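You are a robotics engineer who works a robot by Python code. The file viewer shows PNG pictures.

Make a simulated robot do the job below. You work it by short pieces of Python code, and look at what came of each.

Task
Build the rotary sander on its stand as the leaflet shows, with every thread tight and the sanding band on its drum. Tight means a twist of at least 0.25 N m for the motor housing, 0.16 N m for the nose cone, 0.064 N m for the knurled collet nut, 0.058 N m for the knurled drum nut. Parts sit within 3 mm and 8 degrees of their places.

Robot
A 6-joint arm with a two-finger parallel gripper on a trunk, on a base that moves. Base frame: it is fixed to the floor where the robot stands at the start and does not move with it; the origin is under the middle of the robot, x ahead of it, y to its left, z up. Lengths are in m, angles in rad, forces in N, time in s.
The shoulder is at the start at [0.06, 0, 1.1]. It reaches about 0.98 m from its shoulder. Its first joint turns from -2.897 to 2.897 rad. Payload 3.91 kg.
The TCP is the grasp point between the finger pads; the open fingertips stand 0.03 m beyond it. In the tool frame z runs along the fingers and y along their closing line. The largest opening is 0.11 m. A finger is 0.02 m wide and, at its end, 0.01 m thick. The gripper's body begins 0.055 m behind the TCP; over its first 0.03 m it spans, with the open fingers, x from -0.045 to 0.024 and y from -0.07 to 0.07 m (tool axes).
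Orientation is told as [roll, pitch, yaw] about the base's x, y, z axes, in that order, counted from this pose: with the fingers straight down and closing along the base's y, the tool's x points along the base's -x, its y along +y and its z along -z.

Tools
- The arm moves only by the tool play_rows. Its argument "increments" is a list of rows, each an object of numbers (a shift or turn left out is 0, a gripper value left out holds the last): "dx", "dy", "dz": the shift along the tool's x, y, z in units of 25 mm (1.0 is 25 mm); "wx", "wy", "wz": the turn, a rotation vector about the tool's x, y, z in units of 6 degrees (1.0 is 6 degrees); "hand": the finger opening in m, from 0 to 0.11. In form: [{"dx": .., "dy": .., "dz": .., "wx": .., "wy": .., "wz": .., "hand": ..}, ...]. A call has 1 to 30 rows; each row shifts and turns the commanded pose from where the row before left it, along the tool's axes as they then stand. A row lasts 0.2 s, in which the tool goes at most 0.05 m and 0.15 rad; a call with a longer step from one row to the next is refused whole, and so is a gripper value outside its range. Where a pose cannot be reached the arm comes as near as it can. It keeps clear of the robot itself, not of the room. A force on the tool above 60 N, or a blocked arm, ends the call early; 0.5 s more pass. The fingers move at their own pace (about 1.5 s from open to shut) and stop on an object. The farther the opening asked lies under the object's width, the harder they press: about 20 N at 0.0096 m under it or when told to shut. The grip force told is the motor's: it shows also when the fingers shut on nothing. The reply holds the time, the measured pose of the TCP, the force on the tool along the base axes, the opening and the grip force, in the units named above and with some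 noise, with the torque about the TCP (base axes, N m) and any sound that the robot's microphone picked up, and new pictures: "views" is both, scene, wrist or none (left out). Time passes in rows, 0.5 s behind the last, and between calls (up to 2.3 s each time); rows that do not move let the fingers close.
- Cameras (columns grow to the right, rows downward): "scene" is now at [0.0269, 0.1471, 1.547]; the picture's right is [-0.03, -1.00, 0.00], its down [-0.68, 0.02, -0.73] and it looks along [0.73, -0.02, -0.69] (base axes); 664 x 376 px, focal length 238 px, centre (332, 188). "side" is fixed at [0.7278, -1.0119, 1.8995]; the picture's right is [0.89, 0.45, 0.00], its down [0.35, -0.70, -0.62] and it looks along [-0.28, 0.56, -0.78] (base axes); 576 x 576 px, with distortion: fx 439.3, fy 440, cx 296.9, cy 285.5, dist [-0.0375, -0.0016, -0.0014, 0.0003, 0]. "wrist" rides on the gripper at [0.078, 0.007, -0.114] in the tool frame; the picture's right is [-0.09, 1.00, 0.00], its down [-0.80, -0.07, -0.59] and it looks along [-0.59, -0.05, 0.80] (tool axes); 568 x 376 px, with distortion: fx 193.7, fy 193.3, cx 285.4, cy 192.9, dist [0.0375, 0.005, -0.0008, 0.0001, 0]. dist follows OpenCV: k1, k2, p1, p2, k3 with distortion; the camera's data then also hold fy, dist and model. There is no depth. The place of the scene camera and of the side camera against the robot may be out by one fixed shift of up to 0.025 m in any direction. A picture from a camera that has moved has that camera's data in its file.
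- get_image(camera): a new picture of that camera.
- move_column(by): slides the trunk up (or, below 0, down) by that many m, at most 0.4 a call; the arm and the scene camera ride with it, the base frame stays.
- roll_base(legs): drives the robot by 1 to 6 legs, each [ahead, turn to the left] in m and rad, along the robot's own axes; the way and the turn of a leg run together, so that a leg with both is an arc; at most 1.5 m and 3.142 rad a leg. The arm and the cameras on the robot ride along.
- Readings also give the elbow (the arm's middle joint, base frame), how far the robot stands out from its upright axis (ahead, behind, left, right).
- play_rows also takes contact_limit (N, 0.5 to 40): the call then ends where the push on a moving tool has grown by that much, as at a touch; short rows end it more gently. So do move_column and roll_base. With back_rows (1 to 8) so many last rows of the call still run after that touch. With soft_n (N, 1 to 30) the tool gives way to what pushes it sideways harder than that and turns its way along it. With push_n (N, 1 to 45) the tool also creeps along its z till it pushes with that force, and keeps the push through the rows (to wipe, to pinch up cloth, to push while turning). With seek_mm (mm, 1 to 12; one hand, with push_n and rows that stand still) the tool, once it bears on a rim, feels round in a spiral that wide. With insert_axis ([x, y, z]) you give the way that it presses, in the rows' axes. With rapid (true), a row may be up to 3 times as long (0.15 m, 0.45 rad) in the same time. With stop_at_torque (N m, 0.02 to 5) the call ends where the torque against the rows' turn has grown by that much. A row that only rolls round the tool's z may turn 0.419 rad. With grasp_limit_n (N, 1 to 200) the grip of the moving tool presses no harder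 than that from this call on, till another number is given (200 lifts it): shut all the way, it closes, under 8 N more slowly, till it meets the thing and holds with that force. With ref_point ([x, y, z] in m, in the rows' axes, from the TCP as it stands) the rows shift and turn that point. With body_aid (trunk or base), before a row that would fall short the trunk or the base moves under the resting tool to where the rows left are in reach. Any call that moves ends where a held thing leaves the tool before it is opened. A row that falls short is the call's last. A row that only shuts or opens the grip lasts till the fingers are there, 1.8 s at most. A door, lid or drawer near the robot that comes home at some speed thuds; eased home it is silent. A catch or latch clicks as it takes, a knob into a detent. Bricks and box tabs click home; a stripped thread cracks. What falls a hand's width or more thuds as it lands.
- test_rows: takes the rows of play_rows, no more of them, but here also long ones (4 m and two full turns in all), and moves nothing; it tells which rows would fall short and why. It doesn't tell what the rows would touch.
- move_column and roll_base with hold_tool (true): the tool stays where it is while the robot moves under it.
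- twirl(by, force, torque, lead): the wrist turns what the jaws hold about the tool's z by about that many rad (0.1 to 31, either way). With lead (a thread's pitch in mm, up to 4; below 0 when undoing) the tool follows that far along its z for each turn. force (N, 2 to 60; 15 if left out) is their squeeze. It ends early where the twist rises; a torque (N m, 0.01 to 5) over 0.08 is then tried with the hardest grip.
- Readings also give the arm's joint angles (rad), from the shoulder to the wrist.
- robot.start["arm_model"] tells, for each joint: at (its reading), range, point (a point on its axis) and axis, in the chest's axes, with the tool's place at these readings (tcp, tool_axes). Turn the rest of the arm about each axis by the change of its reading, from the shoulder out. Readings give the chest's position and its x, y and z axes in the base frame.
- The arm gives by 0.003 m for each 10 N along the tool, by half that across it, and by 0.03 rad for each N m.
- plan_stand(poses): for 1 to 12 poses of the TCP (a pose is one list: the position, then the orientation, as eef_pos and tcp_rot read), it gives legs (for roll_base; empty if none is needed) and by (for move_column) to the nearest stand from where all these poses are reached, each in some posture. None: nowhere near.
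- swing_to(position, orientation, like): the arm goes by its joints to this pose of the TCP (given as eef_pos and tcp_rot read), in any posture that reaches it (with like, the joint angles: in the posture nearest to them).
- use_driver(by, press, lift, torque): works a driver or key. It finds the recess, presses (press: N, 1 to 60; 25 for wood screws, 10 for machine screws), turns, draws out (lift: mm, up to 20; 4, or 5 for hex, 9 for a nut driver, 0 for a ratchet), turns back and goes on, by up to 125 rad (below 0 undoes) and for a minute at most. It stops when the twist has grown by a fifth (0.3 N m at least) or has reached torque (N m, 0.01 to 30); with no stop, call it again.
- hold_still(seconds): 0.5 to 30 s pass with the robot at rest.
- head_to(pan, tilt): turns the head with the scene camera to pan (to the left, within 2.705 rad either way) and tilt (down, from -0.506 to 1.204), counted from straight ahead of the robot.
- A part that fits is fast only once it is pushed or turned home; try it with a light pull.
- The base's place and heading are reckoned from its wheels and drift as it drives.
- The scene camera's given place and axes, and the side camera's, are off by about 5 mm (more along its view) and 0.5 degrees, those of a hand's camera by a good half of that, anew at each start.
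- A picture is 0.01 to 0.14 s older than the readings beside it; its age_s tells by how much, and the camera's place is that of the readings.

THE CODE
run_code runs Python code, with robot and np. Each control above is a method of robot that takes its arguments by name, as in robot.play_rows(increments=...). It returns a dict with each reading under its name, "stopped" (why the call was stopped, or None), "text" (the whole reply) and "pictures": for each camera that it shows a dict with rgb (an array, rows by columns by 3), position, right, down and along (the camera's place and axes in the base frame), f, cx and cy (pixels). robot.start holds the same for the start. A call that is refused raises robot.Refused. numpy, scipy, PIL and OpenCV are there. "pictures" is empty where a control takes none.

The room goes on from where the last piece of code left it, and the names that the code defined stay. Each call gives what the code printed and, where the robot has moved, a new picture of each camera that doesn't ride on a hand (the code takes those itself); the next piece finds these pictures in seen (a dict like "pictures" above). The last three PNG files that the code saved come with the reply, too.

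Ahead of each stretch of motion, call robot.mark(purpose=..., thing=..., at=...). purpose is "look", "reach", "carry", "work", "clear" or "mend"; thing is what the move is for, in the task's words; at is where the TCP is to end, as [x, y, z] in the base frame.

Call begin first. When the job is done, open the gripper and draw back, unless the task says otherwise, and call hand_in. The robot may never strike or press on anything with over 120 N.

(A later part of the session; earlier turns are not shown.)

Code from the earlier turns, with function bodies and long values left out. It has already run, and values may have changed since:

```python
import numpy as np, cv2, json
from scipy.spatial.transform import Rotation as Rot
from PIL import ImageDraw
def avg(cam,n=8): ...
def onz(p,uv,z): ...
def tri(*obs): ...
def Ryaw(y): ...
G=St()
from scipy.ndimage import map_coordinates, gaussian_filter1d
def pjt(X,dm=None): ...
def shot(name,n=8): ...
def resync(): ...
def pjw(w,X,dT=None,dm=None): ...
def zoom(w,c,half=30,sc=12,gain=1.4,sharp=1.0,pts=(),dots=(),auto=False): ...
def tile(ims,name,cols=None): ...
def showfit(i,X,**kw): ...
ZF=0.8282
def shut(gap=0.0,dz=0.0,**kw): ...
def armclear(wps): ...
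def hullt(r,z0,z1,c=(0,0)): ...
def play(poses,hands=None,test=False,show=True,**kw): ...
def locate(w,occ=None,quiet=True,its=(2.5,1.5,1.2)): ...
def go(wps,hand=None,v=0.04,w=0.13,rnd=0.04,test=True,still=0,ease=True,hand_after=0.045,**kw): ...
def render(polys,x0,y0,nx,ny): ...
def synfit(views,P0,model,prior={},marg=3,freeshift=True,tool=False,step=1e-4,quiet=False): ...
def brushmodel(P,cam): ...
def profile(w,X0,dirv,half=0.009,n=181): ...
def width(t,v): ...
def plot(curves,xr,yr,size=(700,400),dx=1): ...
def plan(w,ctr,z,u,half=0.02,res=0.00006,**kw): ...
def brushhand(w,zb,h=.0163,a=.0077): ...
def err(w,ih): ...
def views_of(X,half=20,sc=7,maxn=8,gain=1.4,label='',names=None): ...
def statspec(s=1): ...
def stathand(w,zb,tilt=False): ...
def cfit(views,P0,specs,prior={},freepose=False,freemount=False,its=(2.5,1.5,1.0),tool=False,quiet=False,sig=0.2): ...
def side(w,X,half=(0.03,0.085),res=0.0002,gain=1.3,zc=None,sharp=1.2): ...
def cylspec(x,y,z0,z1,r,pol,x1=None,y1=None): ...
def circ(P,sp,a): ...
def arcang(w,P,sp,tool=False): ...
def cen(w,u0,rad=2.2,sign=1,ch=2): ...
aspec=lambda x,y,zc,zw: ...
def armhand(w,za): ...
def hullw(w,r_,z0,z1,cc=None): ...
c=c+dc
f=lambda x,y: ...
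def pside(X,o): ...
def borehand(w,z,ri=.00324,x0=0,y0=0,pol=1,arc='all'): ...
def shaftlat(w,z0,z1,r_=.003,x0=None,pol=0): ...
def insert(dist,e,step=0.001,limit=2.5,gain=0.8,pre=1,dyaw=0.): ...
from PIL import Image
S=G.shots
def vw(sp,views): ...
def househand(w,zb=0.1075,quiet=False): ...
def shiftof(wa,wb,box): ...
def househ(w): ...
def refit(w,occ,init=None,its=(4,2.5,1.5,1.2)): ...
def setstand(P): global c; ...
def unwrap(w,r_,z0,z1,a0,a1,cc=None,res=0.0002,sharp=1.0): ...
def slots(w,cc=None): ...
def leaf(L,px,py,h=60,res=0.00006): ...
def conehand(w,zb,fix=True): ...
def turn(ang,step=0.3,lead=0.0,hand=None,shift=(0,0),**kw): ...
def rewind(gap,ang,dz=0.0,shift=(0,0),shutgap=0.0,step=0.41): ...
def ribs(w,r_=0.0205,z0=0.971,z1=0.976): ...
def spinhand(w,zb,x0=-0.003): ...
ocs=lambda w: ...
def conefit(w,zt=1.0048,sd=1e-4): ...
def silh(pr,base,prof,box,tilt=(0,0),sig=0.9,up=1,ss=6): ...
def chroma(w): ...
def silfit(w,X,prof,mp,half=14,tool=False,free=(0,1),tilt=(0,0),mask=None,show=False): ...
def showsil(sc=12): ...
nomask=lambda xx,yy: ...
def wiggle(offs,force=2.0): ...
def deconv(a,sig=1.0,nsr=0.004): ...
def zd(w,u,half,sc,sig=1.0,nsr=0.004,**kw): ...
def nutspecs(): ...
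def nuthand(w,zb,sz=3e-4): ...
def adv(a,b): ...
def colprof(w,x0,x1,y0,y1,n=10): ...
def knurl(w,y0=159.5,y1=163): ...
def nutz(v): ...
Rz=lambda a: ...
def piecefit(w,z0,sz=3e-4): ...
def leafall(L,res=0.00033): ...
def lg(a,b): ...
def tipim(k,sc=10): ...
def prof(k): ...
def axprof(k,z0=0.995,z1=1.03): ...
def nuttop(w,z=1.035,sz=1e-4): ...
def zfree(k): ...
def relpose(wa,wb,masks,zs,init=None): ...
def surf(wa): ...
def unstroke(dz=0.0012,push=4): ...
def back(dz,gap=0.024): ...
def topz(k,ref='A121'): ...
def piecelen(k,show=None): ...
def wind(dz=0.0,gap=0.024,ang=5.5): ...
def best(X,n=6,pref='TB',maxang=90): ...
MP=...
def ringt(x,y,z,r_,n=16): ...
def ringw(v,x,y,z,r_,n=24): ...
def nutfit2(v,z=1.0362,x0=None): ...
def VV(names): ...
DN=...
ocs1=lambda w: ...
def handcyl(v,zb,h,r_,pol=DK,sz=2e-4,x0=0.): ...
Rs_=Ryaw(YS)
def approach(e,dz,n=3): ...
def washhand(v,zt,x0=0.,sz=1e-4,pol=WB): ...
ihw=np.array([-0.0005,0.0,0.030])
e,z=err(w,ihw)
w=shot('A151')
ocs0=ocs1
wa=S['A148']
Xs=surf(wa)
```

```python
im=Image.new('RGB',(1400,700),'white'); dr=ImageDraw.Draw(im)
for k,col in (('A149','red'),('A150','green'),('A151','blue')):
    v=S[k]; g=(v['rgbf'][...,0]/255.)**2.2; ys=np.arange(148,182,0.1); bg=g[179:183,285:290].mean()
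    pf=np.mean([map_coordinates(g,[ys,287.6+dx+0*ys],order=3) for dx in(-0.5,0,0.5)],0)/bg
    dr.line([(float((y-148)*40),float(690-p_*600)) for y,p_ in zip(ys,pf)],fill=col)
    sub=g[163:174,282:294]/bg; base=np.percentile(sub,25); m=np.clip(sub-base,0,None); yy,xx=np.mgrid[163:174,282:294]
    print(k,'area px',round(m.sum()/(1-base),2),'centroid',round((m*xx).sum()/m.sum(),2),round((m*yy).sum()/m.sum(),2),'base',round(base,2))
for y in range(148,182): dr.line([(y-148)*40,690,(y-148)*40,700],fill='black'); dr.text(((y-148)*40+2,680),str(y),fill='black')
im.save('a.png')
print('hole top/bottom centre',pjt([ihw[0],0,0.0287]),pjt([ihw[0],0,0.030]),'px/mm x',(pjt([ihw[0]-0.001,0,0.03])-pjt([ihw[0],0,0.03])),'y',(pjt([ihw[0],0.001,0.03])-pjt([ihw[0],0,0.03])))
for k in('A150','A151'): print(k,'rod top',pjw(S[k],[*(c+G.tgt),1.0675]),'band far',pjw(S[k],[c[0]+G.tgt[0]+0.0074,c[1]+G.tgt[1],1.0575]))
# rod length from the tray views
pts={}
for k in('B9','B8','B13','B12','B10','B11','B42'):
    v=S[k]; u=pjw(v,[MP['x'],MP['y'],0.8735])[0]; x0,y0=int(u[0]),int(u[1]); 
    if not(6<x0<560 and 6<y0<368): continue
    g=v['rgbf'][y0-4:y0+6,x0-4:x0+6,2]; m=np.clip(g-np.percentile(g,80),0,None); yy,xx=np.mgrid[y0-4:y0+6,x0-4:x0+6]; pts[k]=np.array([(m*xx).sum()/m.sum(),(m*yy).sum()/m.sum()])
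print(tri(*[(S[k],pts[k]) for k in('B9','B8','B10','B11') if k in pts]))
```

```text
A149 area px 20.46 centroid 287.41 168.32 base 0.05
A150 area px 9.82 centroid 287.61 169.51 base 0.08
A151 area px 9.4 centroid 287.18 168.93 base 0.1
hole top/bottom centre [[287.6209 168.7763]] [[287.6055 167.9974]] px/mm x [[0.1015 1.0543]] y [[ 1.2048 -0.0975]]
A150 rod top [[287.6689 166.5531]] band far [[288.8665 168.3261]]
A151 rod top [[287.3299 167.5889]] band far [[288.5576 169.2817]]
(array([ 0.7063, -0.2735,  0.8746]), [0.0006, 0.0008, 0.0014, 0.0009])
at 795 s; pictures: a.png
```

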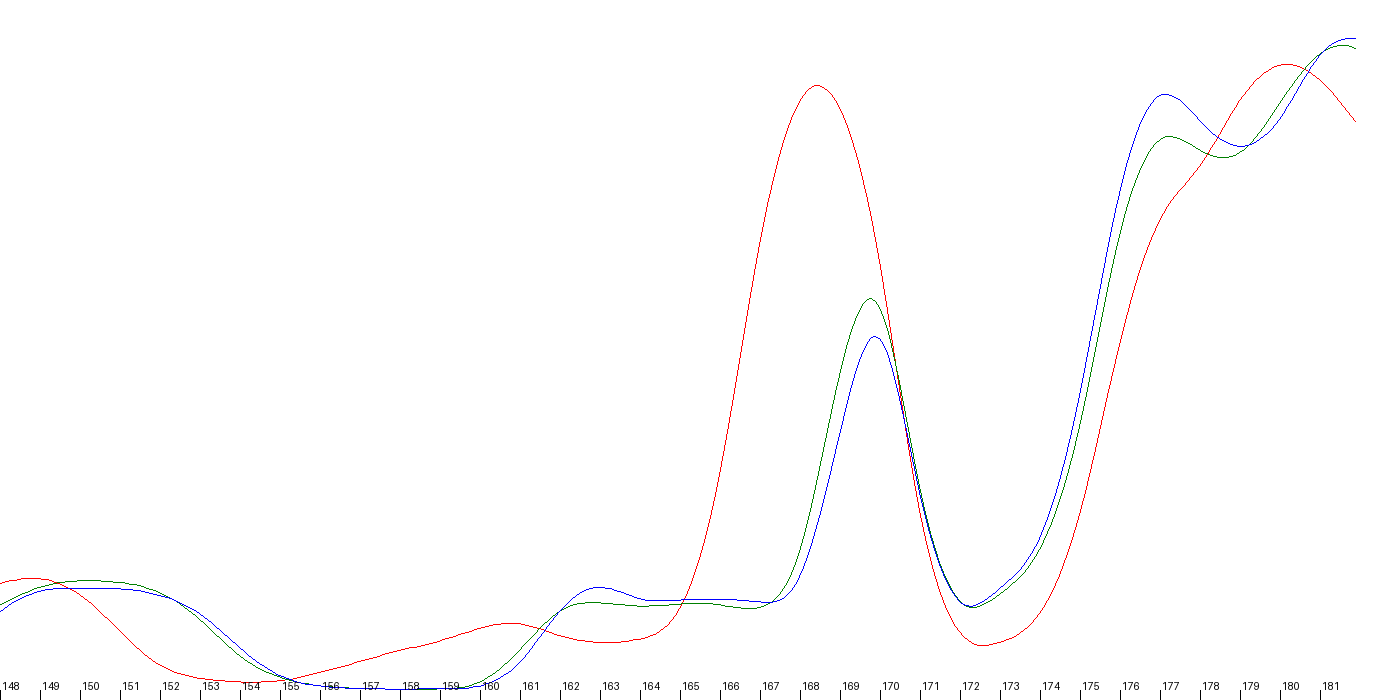

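```python
p=G.C[:3,3].copy(); R=G.C[:3,:3].copy()
r=play([(p+[0,0,0.002],R),(p+[0,0,0.002],R)])
w=shot('A152'); locate(w,ocs1(w)); print('err',err(w,ihw))
def profplot(ks,name='a.png',y0=146,y1=182):
    im=Image.new('RGB',(1440,700),'white'); dr=ImageDraw.Draw(im)
    for k,col in zip(ks,('red','green','blue','black')):
        v=S[k]; g=(v['rgbf'][...,0]/255.)**2.2; ys=np.arange(y0,y1,0.1); bg=g[179:183,285:290].mean()
        pf=np.mean([map_coordinates(g,[ys,287.6+dx+0*ys],order=3) for dx in(-0.5,0,0.5)],0)/bg
        dr.line([(float((y-y0)*40),float(690-p_*600)) for y,p_ in zip(ys,pf)],fill=col)
    for y in range(y0,y1): dr.line([(y-y0)*40,690,(y-y0)*40,700],fill='black'); dr.text(((y-y0)*40+2,680),str(y),fill='black')
    im.save(name)
profplot(['A149','A150','A151','A152'])
for k in('A149','A150','A151','A152'): print(k,'rod top',pjw(S[k],[*(c+G.tgt),1.069]),'band far',pjw(S[k],[c[0]+G.tgt[0]+0.0074,c[1]+G.tgt[1],1.0575]),'drum near',pjw(S[k],[c[0]+G.tgt[0]-0.0062,c[1]+G.tgt[1],1.0575]))
zd(w,(287,164),(18,22),20,sig=0.9,nsr=0.01,auto=99,pts=ringw(w,*(c+G.tgt),1.0575,0.0074)+ringw(w,*(c+G.tgt),1.069,0.0018,12),dots=ringt(ihw[0],0,0.0287,0.0068,24)+ringt(ihw[0],0,0.0287,0.0024,12)).save('b.png')
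```

```text
t 796.0 p [0.5647 0.2327 1.0991] rpy [-0.001, -0.002, -0.077] F [-0.6, 0.2, 0.7] T [-0.01, 0.0, 0.03] gap 0.0124 grip 11.6 q6 0.944
   fused [0.5657 0.2319 1.0991] [ 0.0006 -0.0007 -0.0765]
A152 pose [0.5656 0.2321 1.0989] [ 0.0008 -0.0002 -0.0768] minus cmd [-0.07    0.2905  0.3994] [ 0.8046 -0.31   -1.7746]
located n 127 dT [ 0.217   0.0522  0.9484  0.1179 -0.6018 -0.5632]
err (array([-0.0011,  0.0004]), np.float64(1.0698373095453384))
A149 rod top [[288.8245 164.1287]] band far [[289.892  165.2463]] drum near [[287.5043 151.6903]]
A150 rod top [[287.6904 167.4398]] band far [[288.8665 168.3261]] drum near [[286.3625 154.4841]]
A151 rod top [[287.3468 168.4822]] band far [[288.5576 169.2817]] drum near [[286.0512 155.5116]]
A152 rod top [[287.3751 168.7368]] band far [[288.5725 169.4962]] drum near [[286.0816 155.9052]]
at 796 s; pictures: scene, side, a.png, b.png
```

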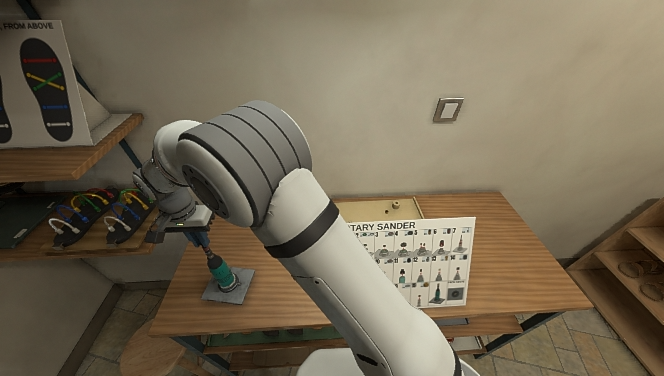

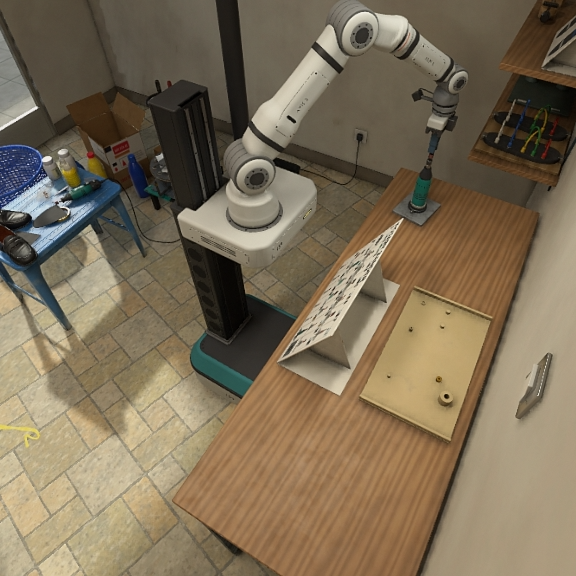

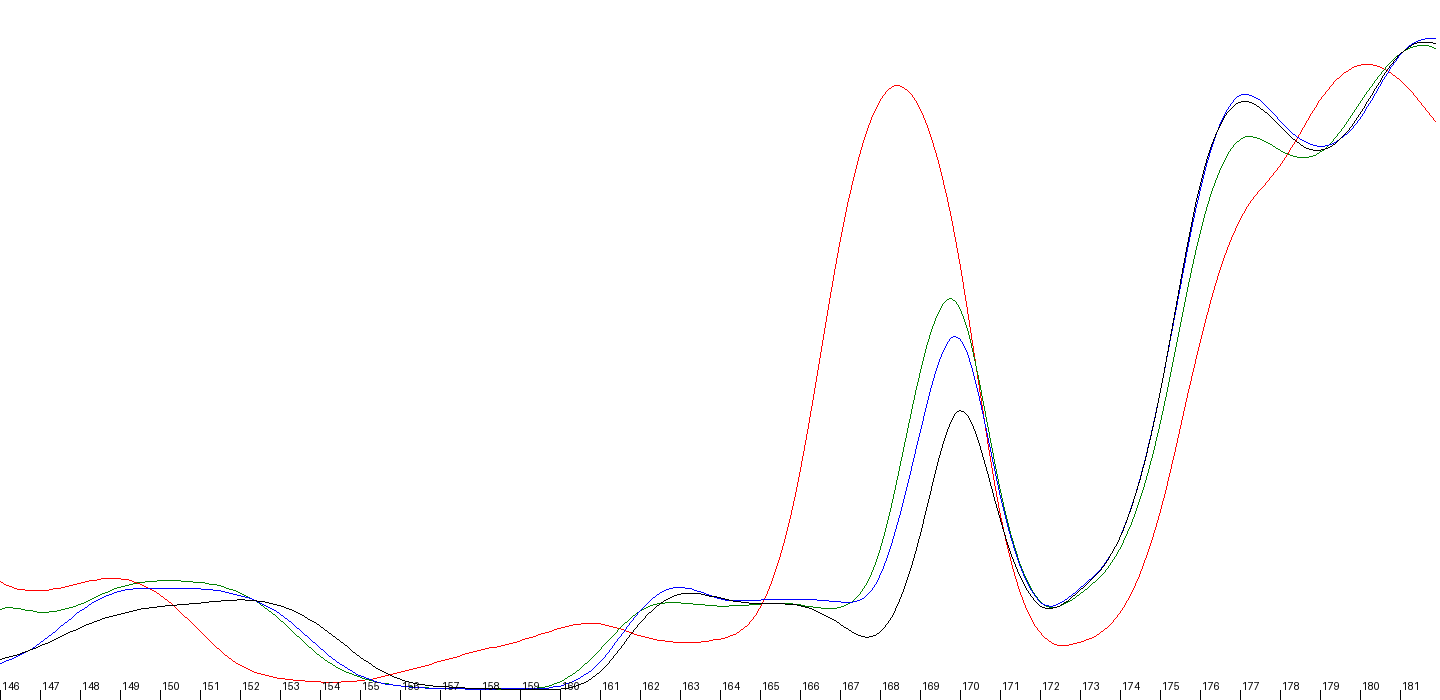

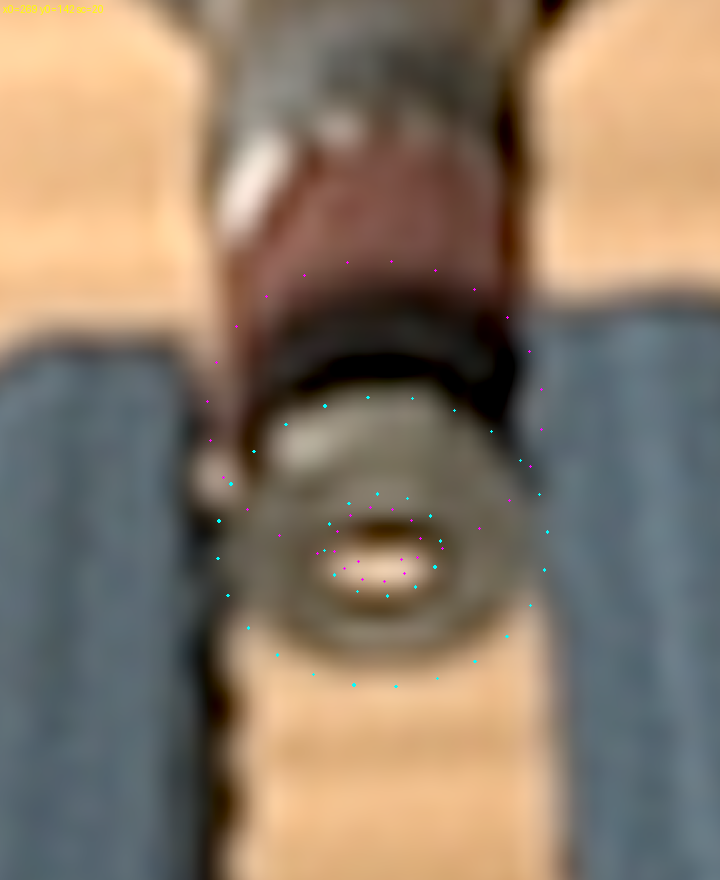

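```python
r=insert(0.0144,(0.0002,0.0),step=0.0008,limit=1.6,gain=1.0,pre=0)
w=shot('A153'); locate(w,ocs1(w)); print('err',err(w,ihw))
zd(w,(287,164),(18,22),20,sig=0.9,nsr=0.01,auto=99,pts=ringw(w,*(c+G.tgt),1.0575,0.0074)+ringw(w,*(c+G.tgt),1.0685,0.0018,12),dots=ringt(ihw[0],0,0.0287,0.0068,24)+ringt(ihw[0],0,0.0287,0.0024,12)).save('b.png')
```

```text
t 799.5 p [0.5671 0.2304 1.0888] rpy [-0.001, -0.002, -0.077] F [1.0, -0.8, 0.8] T [0.01, -0.05, 0.03] gap 0.0124 grip 11.5 q6 0.942
   >> stopped in row 15: the force on the tool changed by as much as was asked; the commanded pose now lies on the row's line, as far along as the tool got
   fused [0.5669 0.2308 1.0886] [-0.0003  0.0001 -0.0759]
A153 pose [0.5669 0.2312 1.0885] [ 0.     -0.0001 -0.0763] minus cmd [ 1.4934 -0.6203  0.5538] [ 0.0162 -0.1395 -1.2531]
located n 126 dT [ 0.0712  0.6217  0.5382  1.1639 -0.3463 -0.8802]
err (array([0.0001, 0.    ]), np.float64(1.059050280048494))
at 799 s; pictures: scene, side, b.png
```

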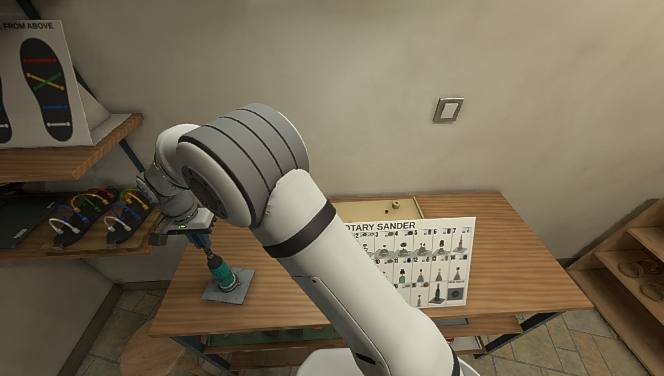

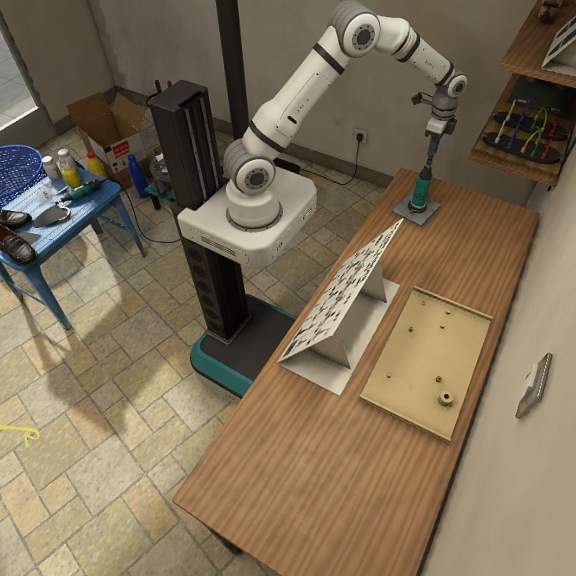

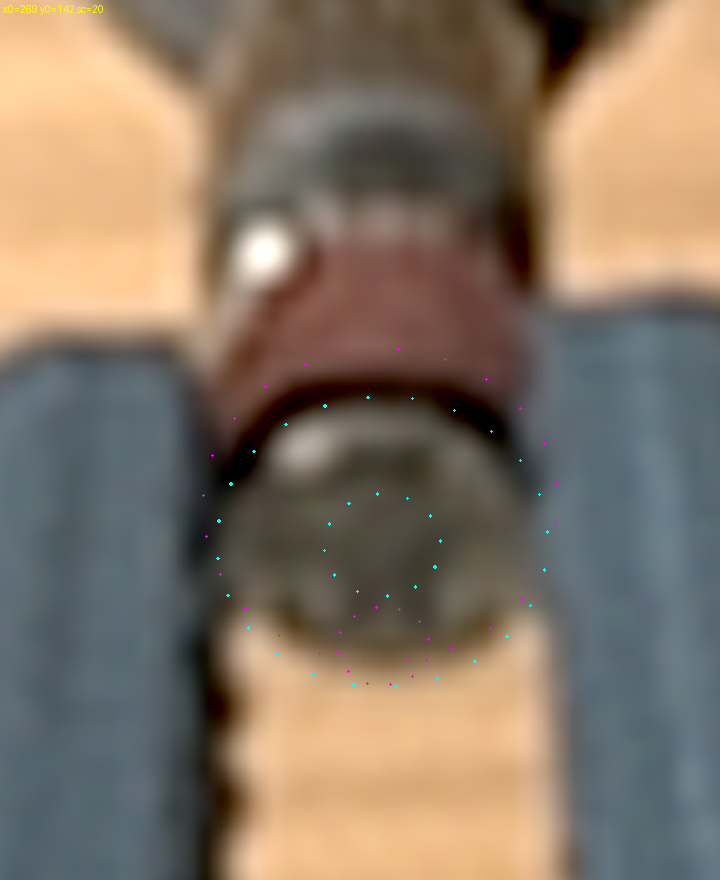

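```python
robot.mark(purpose='clear',thing='washer',at=[c[0],c[1],1.105])
p=G.C[:3,3].copy(); R=G.C[:3,:3].copy()
r=play([(p,R)]+[(p+[0,0,z],R) for z in(0.005,0.013,0.018,0.018)],[0.025]*5)
w=shot('A154'); locate(w,ocs1(w))
zd(w,(287,156),(18,24),18,sig=0.9,nsr=0.01,auto=99,pts=ringw(w,*(c+G.tgt),1.0595,0.0068)+ringw(w,*(c+G.tgt),1.0685,0.0018,12)).save('a.png')
```

```text
t 800.9 p [0.5658 0.2319 1.108 ] rpy [-0.001, -0.002, -0.077] F [-0.3, 0.8, -0.9] T [-0.01, 0.01, -0.01] gap 0.0251 grip 0.1 q6 0.944
   fused [0.5663 0.2317 1.1074] [ 0.0001 -0.0002 -0.0765]
A154 pose [0.5663 0.2318 1.1071] [ 0.0004  0.0003 -0.0766] minus cmd [0.831  0.0159 1.113 ] [ 0.3767  0.2529 -1.6071]
located n 127 dT [ 0.283   0.4374  0.7107  0.8798 -0.7434 -0.2706]
at 801 s; pictures: scene, side, a.png
```

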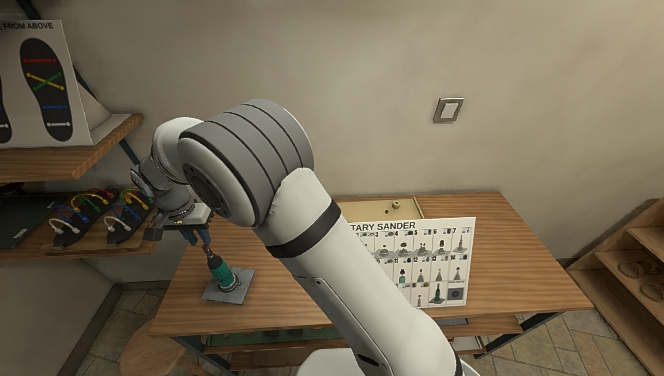

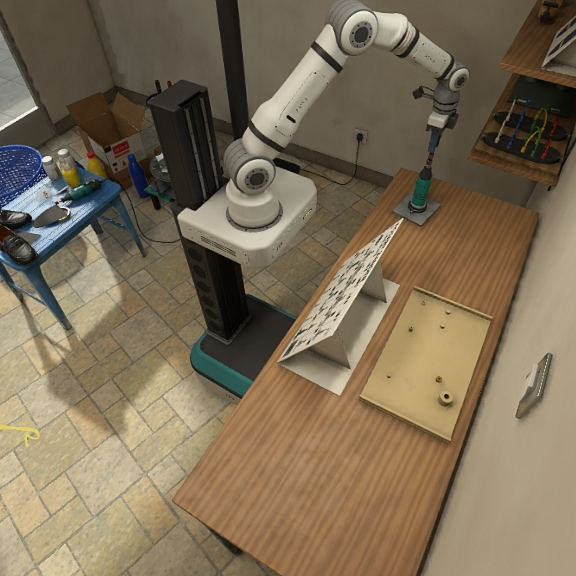

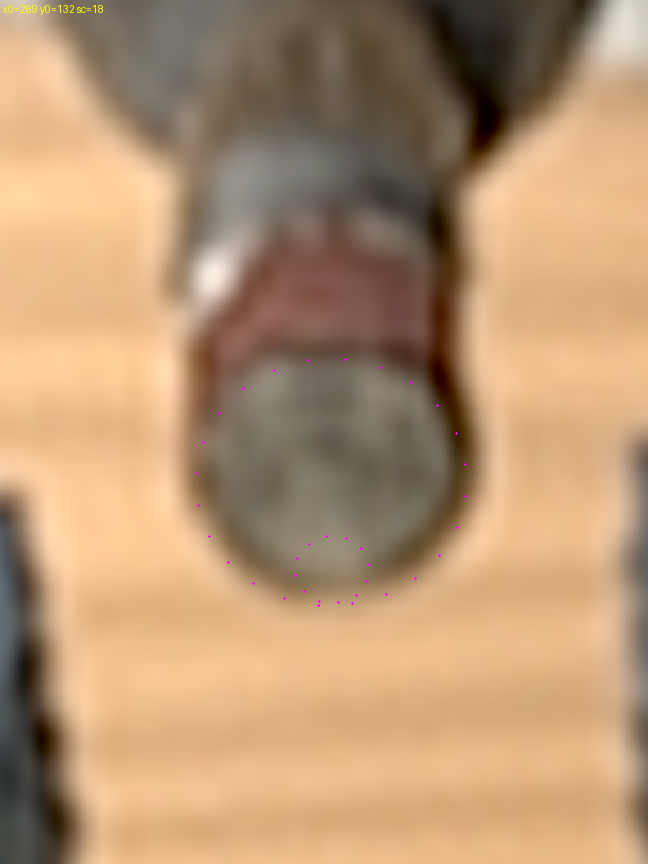

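```python
resync(); G.C[:3,:3]=Rs_; p=G.C[:3,3].copy()
YN=1.75; Rn=Ryaw(YN); xy=np.array([DN['x'],DN['y']])
wps=[(p+[0.004,-0.004,0.01],Ryaw(-0.04)),((0.74,0.0,1.09),Ryaw(0.75)),((xy[0]-0.008,xy[1]+0.02,0.94),Rn),((xy[0]+0.001,xy[1]+0.001,0.876),Rn)]
armclear(wps)
robot.mark(purpose='reach',thing='knurled drum nut',at=[xy[0],xy[1],0.8597])
r=go(wps,still=1)
w=shot('B52')
Qd=cfit([w],dict(x=DN['x'],y=DN['y'],zt=DN['zt'],r=DN['r']),[('x','y','zt','r','far',[0,0,1]),('x','y',ZF,'r','near',[0,0.5,1])],prior=dict(zt=1e-4,r=1e-4),its=(4,2.5,1.5))
showfit(0,[Qd['x'],Qd['y'],0.833],half=35,sc=10).save('a.png')
```

```text
arm axis clear 0.172 camera/body clear 0.124
t 805.5 p [ 0.8181 -0.3889  0.8731] rpy [0.006, 0.0, 1.747] F [0.3, 0.3, 0.0] T [0.07, -0.01, 0.01] gap 0.0251 grip 0.1 q6 -1.995
   fused [ 0.8185 -0.3886  0.8738] [ 0.0062 -0.0009  1.747 ]
B52 pose [ 0.8185 -0.3885  0.8739] [ 0.0066 -0.0002  1.747 ] minus cmd [-1.3173  0.2409 -2.1149] [-0.9134  6.4979 -3.0169]
fit n 30 mad px 0.543 x=818.59(0.14) y=-389.76(0.14) zt=836.34(0.10) r=7.53(0.07)
at 806 s; pictures: scene, side, a.png
```

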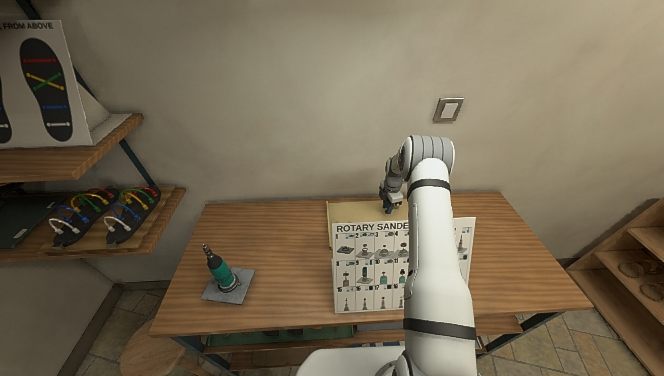

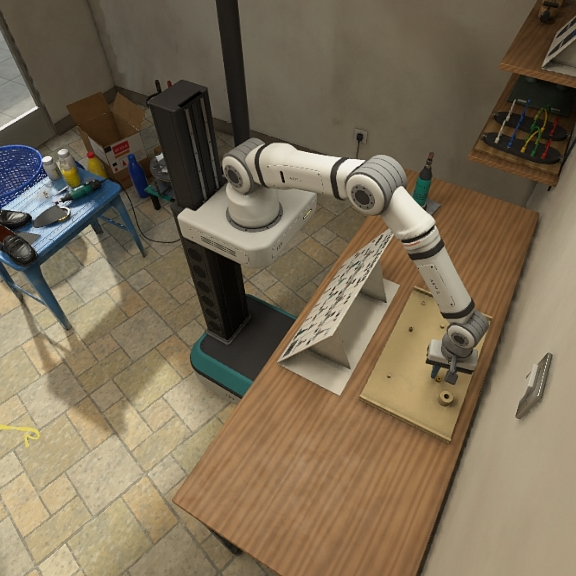

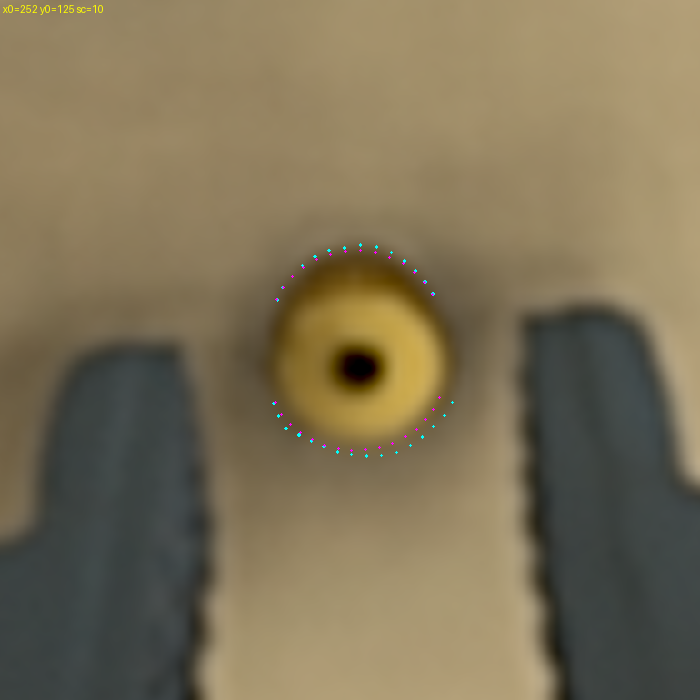

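```python
Qb=cfit([w],dict(x=Qd['x'],y=Qd['y'],zt=DN['zt'],ri=0.002),[('x','y','zt','ri','all',1)],prior=dict(zt=0,ri=4e-4),its=(2.5,1.5))
a=w['T'][0]; p=G.C[:3,3].copy(); R=Rot.from_rotvec([0.001,-0.005,0]).as_matrix()@G.C[:3,:3]; sh=np.r_[np.array([Qb['x'],Qb['y']])-a[:2],0]; dz=a[2]-0.8602
r=play([(p+sh*min(1,(i+1)/2)-[0,0,dz*(i+1)/4],R) for i in range(4)],contact_limit=3)
r=shut()
w=shot('B53'); zb=w['T'][0][2]-ZF; hn=DN['zt']-ZF
Qh=borehand(w,zb-hn,ri=0.002); ihn=np.array([Qh['x'],Qh['y'],zb]); print(ihn)
showfit(0,[Qh['x'],Qh['y'],0.027],half=24,sc=14).save('a.png')
```

```text
fit n 13 mad px 0.042 x=818.40(0.12) y=-390.16(0.12) ri=2.47(0.08)
t 806.8 p [ 0.8184 -0.3906  0.8612] rpy [-0.002, 0.004, 1.75] F [0.4, -0.1, 0.5] T [0.02, 0.05, 0.03] gap 0.0251 grip 0.2 q6 -2.0
   fused [ 0.8185 -0.3908  0.8614] [-0.0021  0.0026  1.7483]
t 807.6 p [ 0.8187 -0.3907  0.8616] rpy [-0.002, 0.004, 1.75] F [-0.06, 0.07, 0.23] T [0.04, -0.02, 0.01] gap 0.0134 grip 20.6 q6 -2.0
   fused [ 0.8189 -0.3909  0.8619] [-0.0021  0.0026  1.7483]
B53 pose [ 0.8187 -0.3907  0.8617] [-0.0019  0.0026  1.7481] minus cmd [-1.0556 -0.2889 -0.6626] [-3.2048  2.6278 -1.9414]
fit n 14 mad px 0.127 x=-0.83(0.12) y=-0.06(0.12) ri=2.45(0.08)
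[-0.0008 -0.0001  0.0335]
at 808 s; pictures: scene, side, a.png
```

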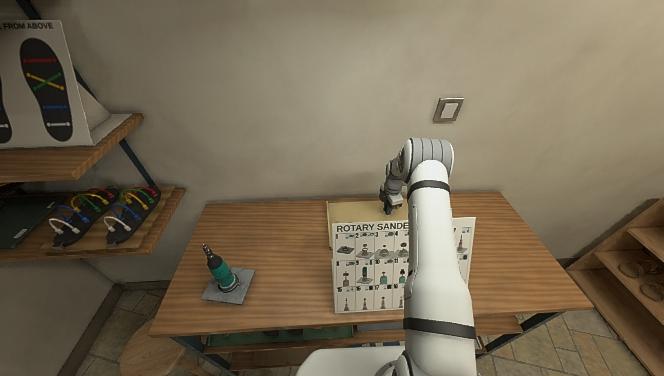

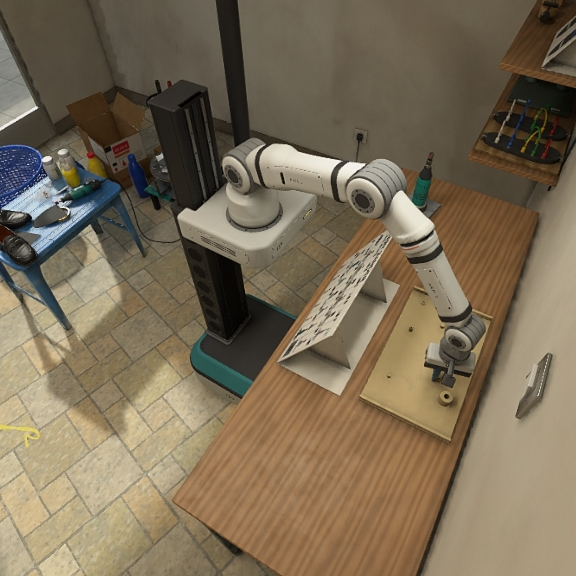

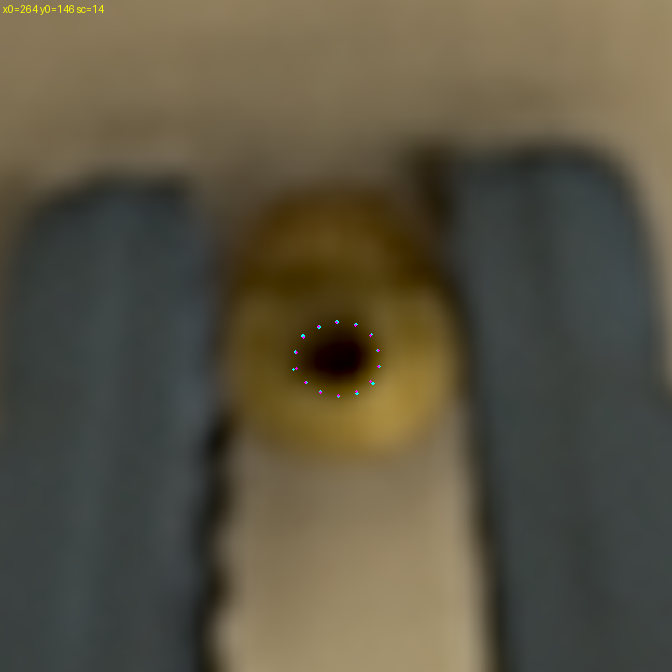

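```python
YS2=3.6; Rs2=Ryaw(YS2); G.tgt=np.array([0.0004,-0.0004]); tg=c+G.tgt-(Rs2@ihn)[:2]
resync(); G.C[:3,:3]=Rot.from_rotvec([-0.002,0,0]).as_matrix()@Rn; p=G.C[:3,3].copy()
robot.mark(purpose='carry',thing='knurled drum nut',at=[tg[0],tg[1],1.097])
off=np.array([-0.0005,-0.001])
wps=[(p+[-0.005,0.01,0.08],Ryaw(1.8)),((0.74,0.0,1.11),Ryaw(2.65)),((tg[0]+off[0],tg[1]+off[1],1.13),Rs2),((tg[0]+off[0],tg[1]+off[1],1.109),Rs2)]
armclear(wps)
r=go(wps,still=1,rnd=0.035)
w=shot('A155'); locate(w,ocs1(w)); print('err',err(w,ihn))
Qh2=borehand(w,ihn[2]-hn,ri=0.0024,x0=ihn[0])
zd(w,(287,160),(18,24),18,sig=0.9,nsr=0.01,auto=99,pts=ringw(w,*(c+G.tgt),1.0595,0.0068)+ringw(w,*(c+G.tgt),1.0685,0.0018,12),dots=ringt(ihn[0],ihn[1],ihn[2],0.0072,24)+ringt(ihn[0],ihn[1],ihn[2]-hn,0.0024,12)).save('a.png')
```

```text
arm axis clear 0.174 camera/body clear 0.141
t 812.6 p [0.5662 0.2315 1.1107] rpy [-0.002, 0.004, -2.684] F [-1.0, -0.2, 0.1] T [0.01, 0.02, 0.02] gap 0.0134 grip 20.3 q6 -2.735
   fused [0.5664 0.2315 1.1116] [-0.0043  0.0056 -2.6831]
A155 pose [0.5662 0.2315 1.1115] [-0.0038  0.0053 -2.6832] minus cmd [-1.4134  0.2996  2.4927] [ 5.7501 -3.0457 -0.0364]
located n 114 dT [ 0.2511  0.049   0.9034  0.1278 -0.4061  0.2496]
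err (array([-0.0015, -0.0005]), np.float64(1.0789399645455617))
fit n 14 mad px 0.082 x=-1.07(0.12) y=-0.06(0.11) ri=2.45(0.08)
at 813 s; pictures: scene, side, a.png
```

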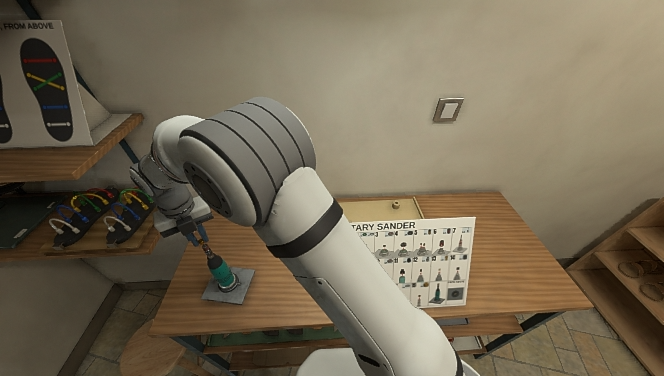

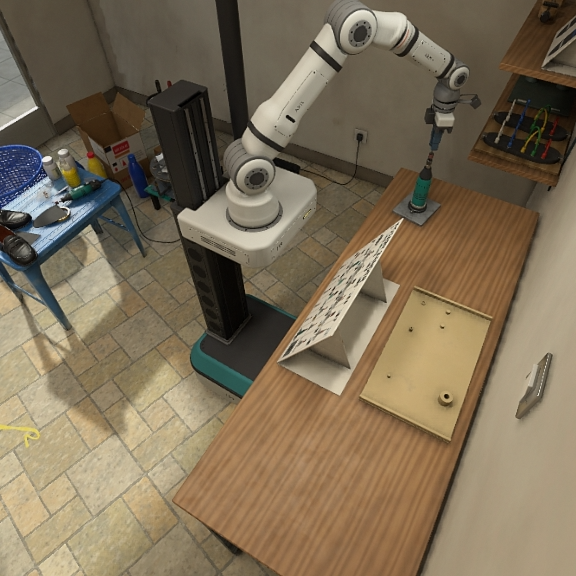

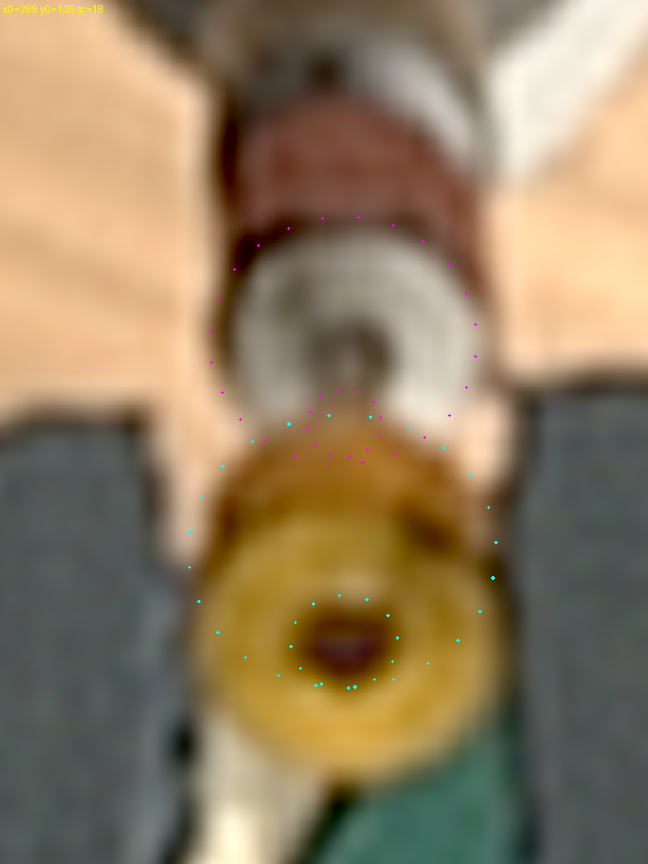

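```python
va=dict(S['A154']); va['occ']=[]; vb=dict(S['A155']); vb['occ']=[hullt(0.008,0.024,0.035,ihn[:2])]
RED=[1,-1,-0.3]
for v in(va,vb):
    Qw=cfit([v],dict(x=c[0]+G.tgt[0],y=c[1]+G.tgt[1],zb=1.0452,r=0.0074),[('x','y','zb','r','near',[-1,1,0.5]),cylspec('x','y','zb+0.002','zb+0.012','r',[0,1,.6])],prior=dict(zb=0,r=1e-4),its=(2,1.5,1.2)); print('band',(np.array([Qw['x'],Qw['y']])-c)*1e3)
    im=showfit(0,[c[0],c[1],1.052],half=16,sc=16)
    if v is va: i1=im
print('washer centre rays',[(onz(v,np.array(u),z)[:2]-c)*1e3 for v,u in((va,(269+331/18-.5,132+472/18-.5)),(vb,(269+355/18-.5,136+348/18-.5))) for z in(1.0585,1.0600)])
print(tri((va,np.array((269+331/18-.5,132+472/18-.5))),(vb,np.array((269+355/18-.5,136+348/18-.5)))))
tile([i1,im],'a.png')
```

```text
fit n 16 mad px 0.358 x=567.47(0.20) y=231.69(0.17) r=7.45(0.09)
band [ 0.5378 -0.5945]
fit n 15 mad px 0.217 x=567.21(0.19) y=231.17(0.15) r=7.44(0.09)
band [ 0.2819 -1.1202]
washer centre rays [array([ 0.2602, -0.4739]), array([-0.4735, -0.3653]), array([-0.0473, -1.2306]), array([ 0.6038, -0.9604])]
(array([0.567 , 0.2315, 1.0589]), [0.0004, 0.0004])
at 813 s; pictures: a.png
```

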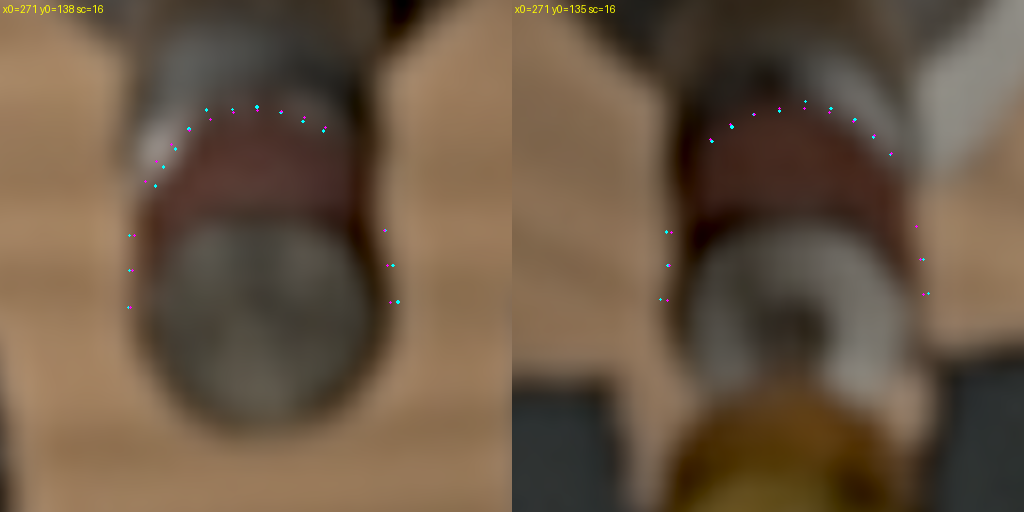

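```python
G.tgt=np.array([0.0002,-0.00105]); ihn[0]=-0.001; e,z=err(w,ihn); print(e,z)
p=G.C[:3,3].copy(); R=Rot.from_rotvec([-0.005,0.0025,0]).as_matrix()@G.C[:3,:3]; q=p+[-e[0]*0.85+0.0001,-e[1]+0.0002,-(z-1.0712)]
r=play([(p+np.r_[(q-p)[:2]*min(1,(i+1)/2),(q-p)[2]*(i+1)/3],R) for i in range(3)]+[(q,R)],contact_limit=3)
w=shot('A156'); locate(w,ocs1(w)); print('err',err(w,ihn))
vb=dict(w); vb['occ']=[hullt(0.008,0.024,0.035,ihn[:2])]
Qw=cfit([vb],dict(x=c[0]+G.tgt[0],y=c[1]+G.tgt[1],zb=1.0452,r=0.0074),[('x','y','zb','r','near',[-1,1,0.5]),cylspec('x','y','zb+0.002','zb+0.012','r',[0,1,.6])],prior=dict(zb=0,r=1e-4),its=(2,1.5,1.2)); print('band',(np.array([Qw['x'],Qw['y']])-c)*1e3)
zd(w,(287,162),(18,24),18,sig=0.9,nsr=0.01,auto=99,pts=ringw(w,*(c+G.tgt),1.059,0.0068)+ringw(w,*(c+G.tgt),1.0685,0.0018,12),dots=ringt(ihn[0],ihn[1],ihn[2],0.0072,24)+ringt(ihn[0],ihn[1],ihn[2]-hn,0.0024,12)).save('a.png')
```

```text
[-0.0015  0.0001] 1.078939012840182
t 813.5 p [0.5683 0.2302 1.1026] rpy [0.004, -0.003, -2.684] F [1.1, -0.4, -0.4] T [0.0, -0.01, -0.03] gap 0.0134 grip 19.8 q6 -2.733
   fused [0.5687 0.2306 1.1031] [ 0.0026 -0.0014 -2.6839]
A156 pose [0.5689 0.2307 1.1031] [ 0.0034 -0.0015 -2.6838] minus cmd [-0.1288 -0.5757  1.853 ] [ 1.2785 -2.6085 -0.5671]
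located n 113 dT [ 0.5023  0.276   0.9546  0.566  -0.8593  0.1683]
err (array([ 0.0013, -0.0007]), np.float64(1.0706167201866876))
fit n 15 mad px 0.34 x=567.62(0.20) y=231.37(0.16) r=7.40(0.10)
band [ 0.6897 -0.9192]
at 814 s; pictures: scene, side, a.png
```

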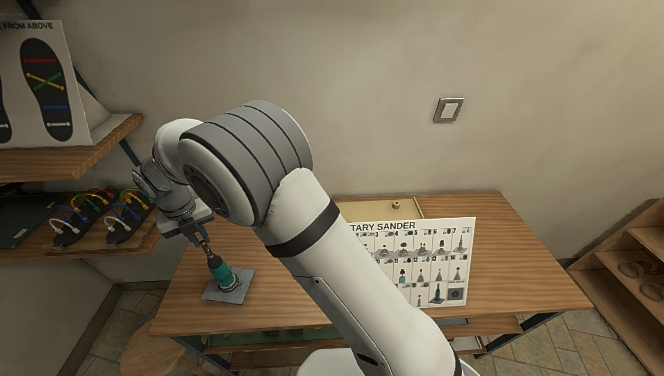

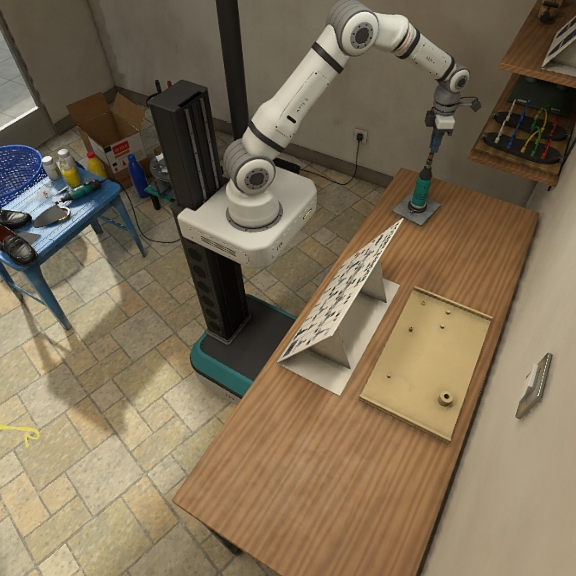

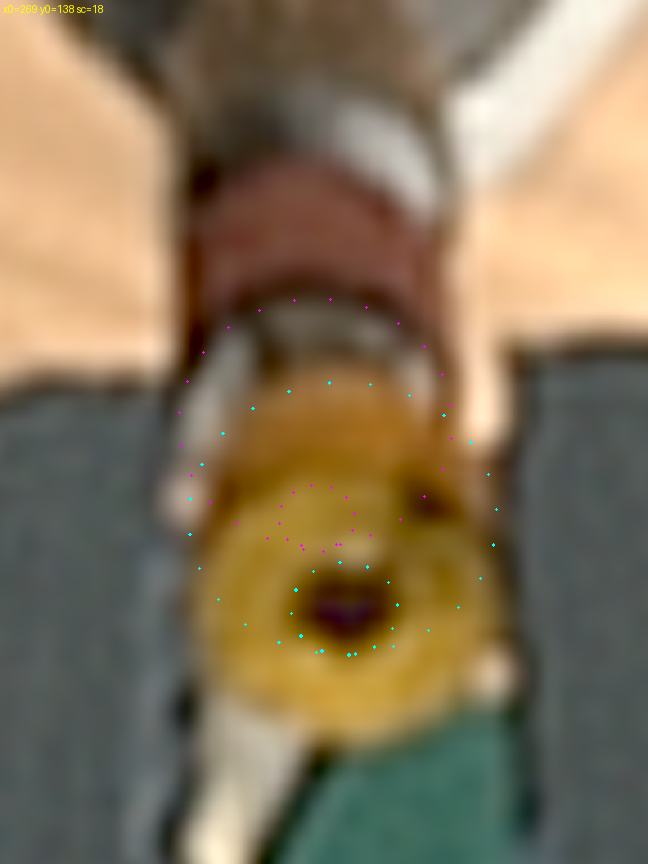

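```python
G.tgt=np.array([0.00045,-0.001])
r=insert(0.010,(0.0009,-0.00075),step=0.0007,limit=1.8,gain=0.85,pre=2)
w=shot('A157'); locate(w,ocs1(w)); print('err',err(w,ihn))
Qh2=borehand(w,ihn[2]-hn,ri=0.0024,x0=ihn[0])
vb=dict(w); vb['occ']=[hullt(0.008,0.024,0.035,ihn[:2])]
Qw=cfit([vb],dict(x=c[0]+G.tgt[0],y=c[1]+G.tgt[1],zb=1.0452,r=0.0074),[('x','y','zb','r','near',[-1,1,0.5]),cylspec('x','y','zb+0.002','zb+0.012','r',[0,1,.6])],prior=dict(zb=0,r=1e-4),its=(2,1.5,1.2)); print('band',(np.array([Qw['x'],Qw['y']])-c)*1e3)
zd(w,(287,162),(18,24),18,sig=0.9,nsr=0.01,auto=99,pts=ringw(w,*(c+G.tgt),1.059,0.0068)+ringw(w,*(c+G.tgt),1.0685,0.0018,12),dots=ringt(ihn[0],ihn[1],ihn[2],0.0072,24)+ringt(ihn[0],ihn[1],ihn[2]-hn,0.0024,12)).save('a.png')
```

```text
t 817.8 p [0.5682 0.2314 1.0925] rpy [0.004, -0.003, -2.684] F [0.4, 0.1, 1.3] T [0.0, -0.01, -0.02] gap 0.0134 grip 20.2 q6 -2.731
   >> heard: pop | stopped in row 17: the force on the tool changed by as much as was asked; the commanded pose now lies on the row's line, as far along as the tool got
   fused [0.5682 0.2317 1.0927] [ 0.0025 -0.0013 -2.6838]
A157 pose [0.5682 0.2318 1.0929] [ 0.0029 -0.0012 -2.6841] minus cmd [-0.0035 -0.0654  1.9767] [ 1.8643 -2.7584 -0.9195]
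located n 113 dT [ 0.5801 -0.0442  1.0882 -0.0958 -0.946   0.212 ]
err (array([0.0005, 0.    ]), np.float64(1.0605082080096566))
fit n 12 mad px 0.03 x=-0.89(0.15) y=-0.03(0.12) ri=2.49(0.09)
fit n 13 mad px 0.124 x=569.79(0.16) y=231.68(0.17) r=7.40(0.10)
band [ 2.8586 -0.607 ]
at 818 s; pictures: scene, side, a.png
```

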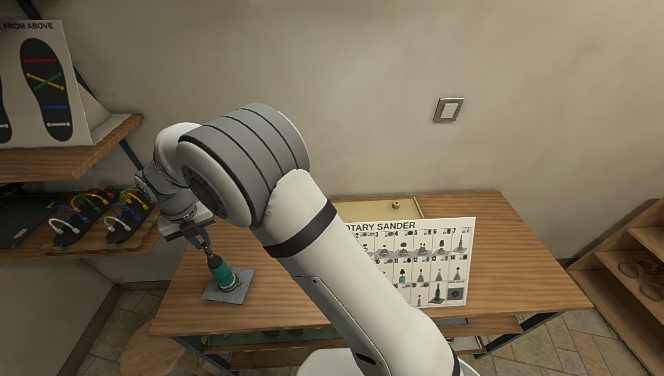

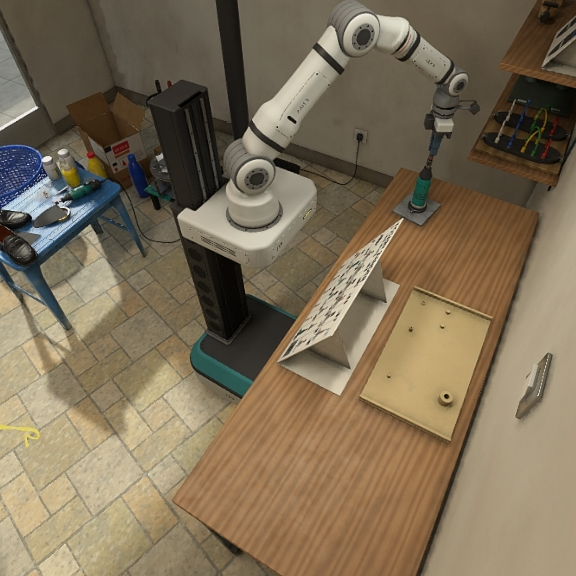

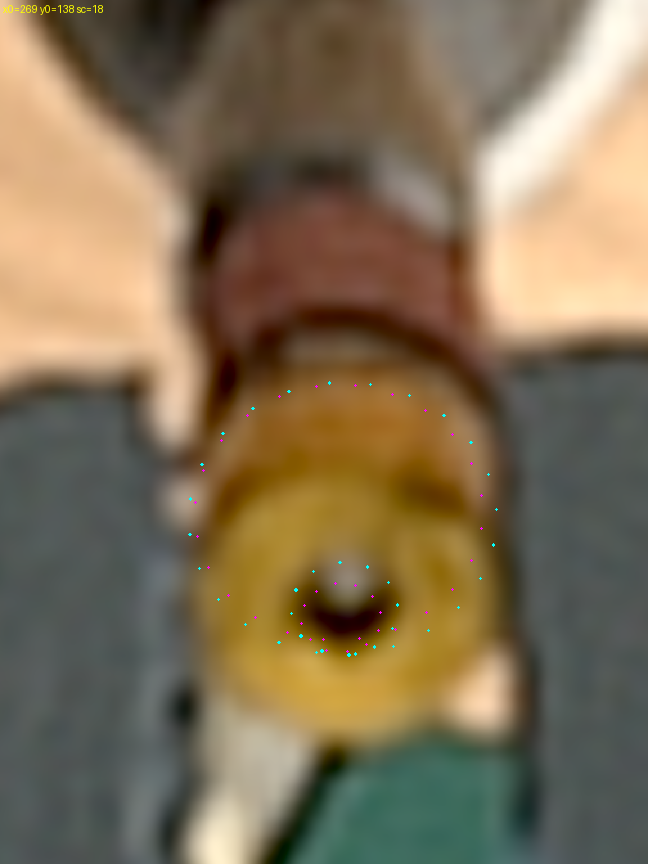

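```python
ims=[]
for k in['A155','A156','A157']:
    v=dict(S[k]); v['rgbf']=deconv(v['rgbf'],0.9,0.01); im=side(v,[c[0]+0.0003,c[1]-0.001,1.04],half=(0.018,0.05),res=0.00011,gain=1.2,sharp=0); ImageDraw.Draw(im).text((120,3),k,fill='yellow'); ims.append(im)
tile(ims,'a.png')
sd_=avg('side',12); sc_=avg('scene',12)
def crop(p_,u,h,sc): 
    a=deconv(p_['rgbf'],0.8,0.01); v=dict(rgbf=a); return zoom(v,u,h,sc,sharp=0,auto=99.5)
tile([crop(sd_,(430,165),(20,32),12),crop(sc_,(207,250),(20,32),12)],'b.png')
print(G.log[-1])
```

```text
time: 817.8
eef_pos: [0.5682, 0.2314, 1.0925]
tcp_rot: [0.004, -0.003, -2.684]
wrist_force: [0.4, 0.1, 1.3]
ft_torque: [0.0, -0.01, -0.02]
finger_gap: 0.0134
grip_force: 20.2
joint angles: [-0.941, 0.658, 0.0, 1.522, -0.003, 0.963, -2.731]
elbow: [0.356, -0.017, 1.4764]
joints allow a turn about the tool's z of: [5.76, -0.175]
trunk travel left (down, up): [-0.61, 0.0]
robot x, y, heading: [0.1195, -0.2194, -0.075]
stands out: [0.51, 0.26, 0.544, 0.263]
chest position: [0.119, -0.2203, 1.1852]
chest axes: [[0.9973, -0.0741, 0.0], [0.0741, 0.9973, 0.0], [0.0, 0.0, 1.0]]
head pan, tilt: [-0.028, 0.754]
heard: pop
stopped in row 17: the force on the tool changed by as much as was asked; the commanded pose now lies on the row's line, as far along as the tool got
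at 818 s; pictures: a.png, b.png
```

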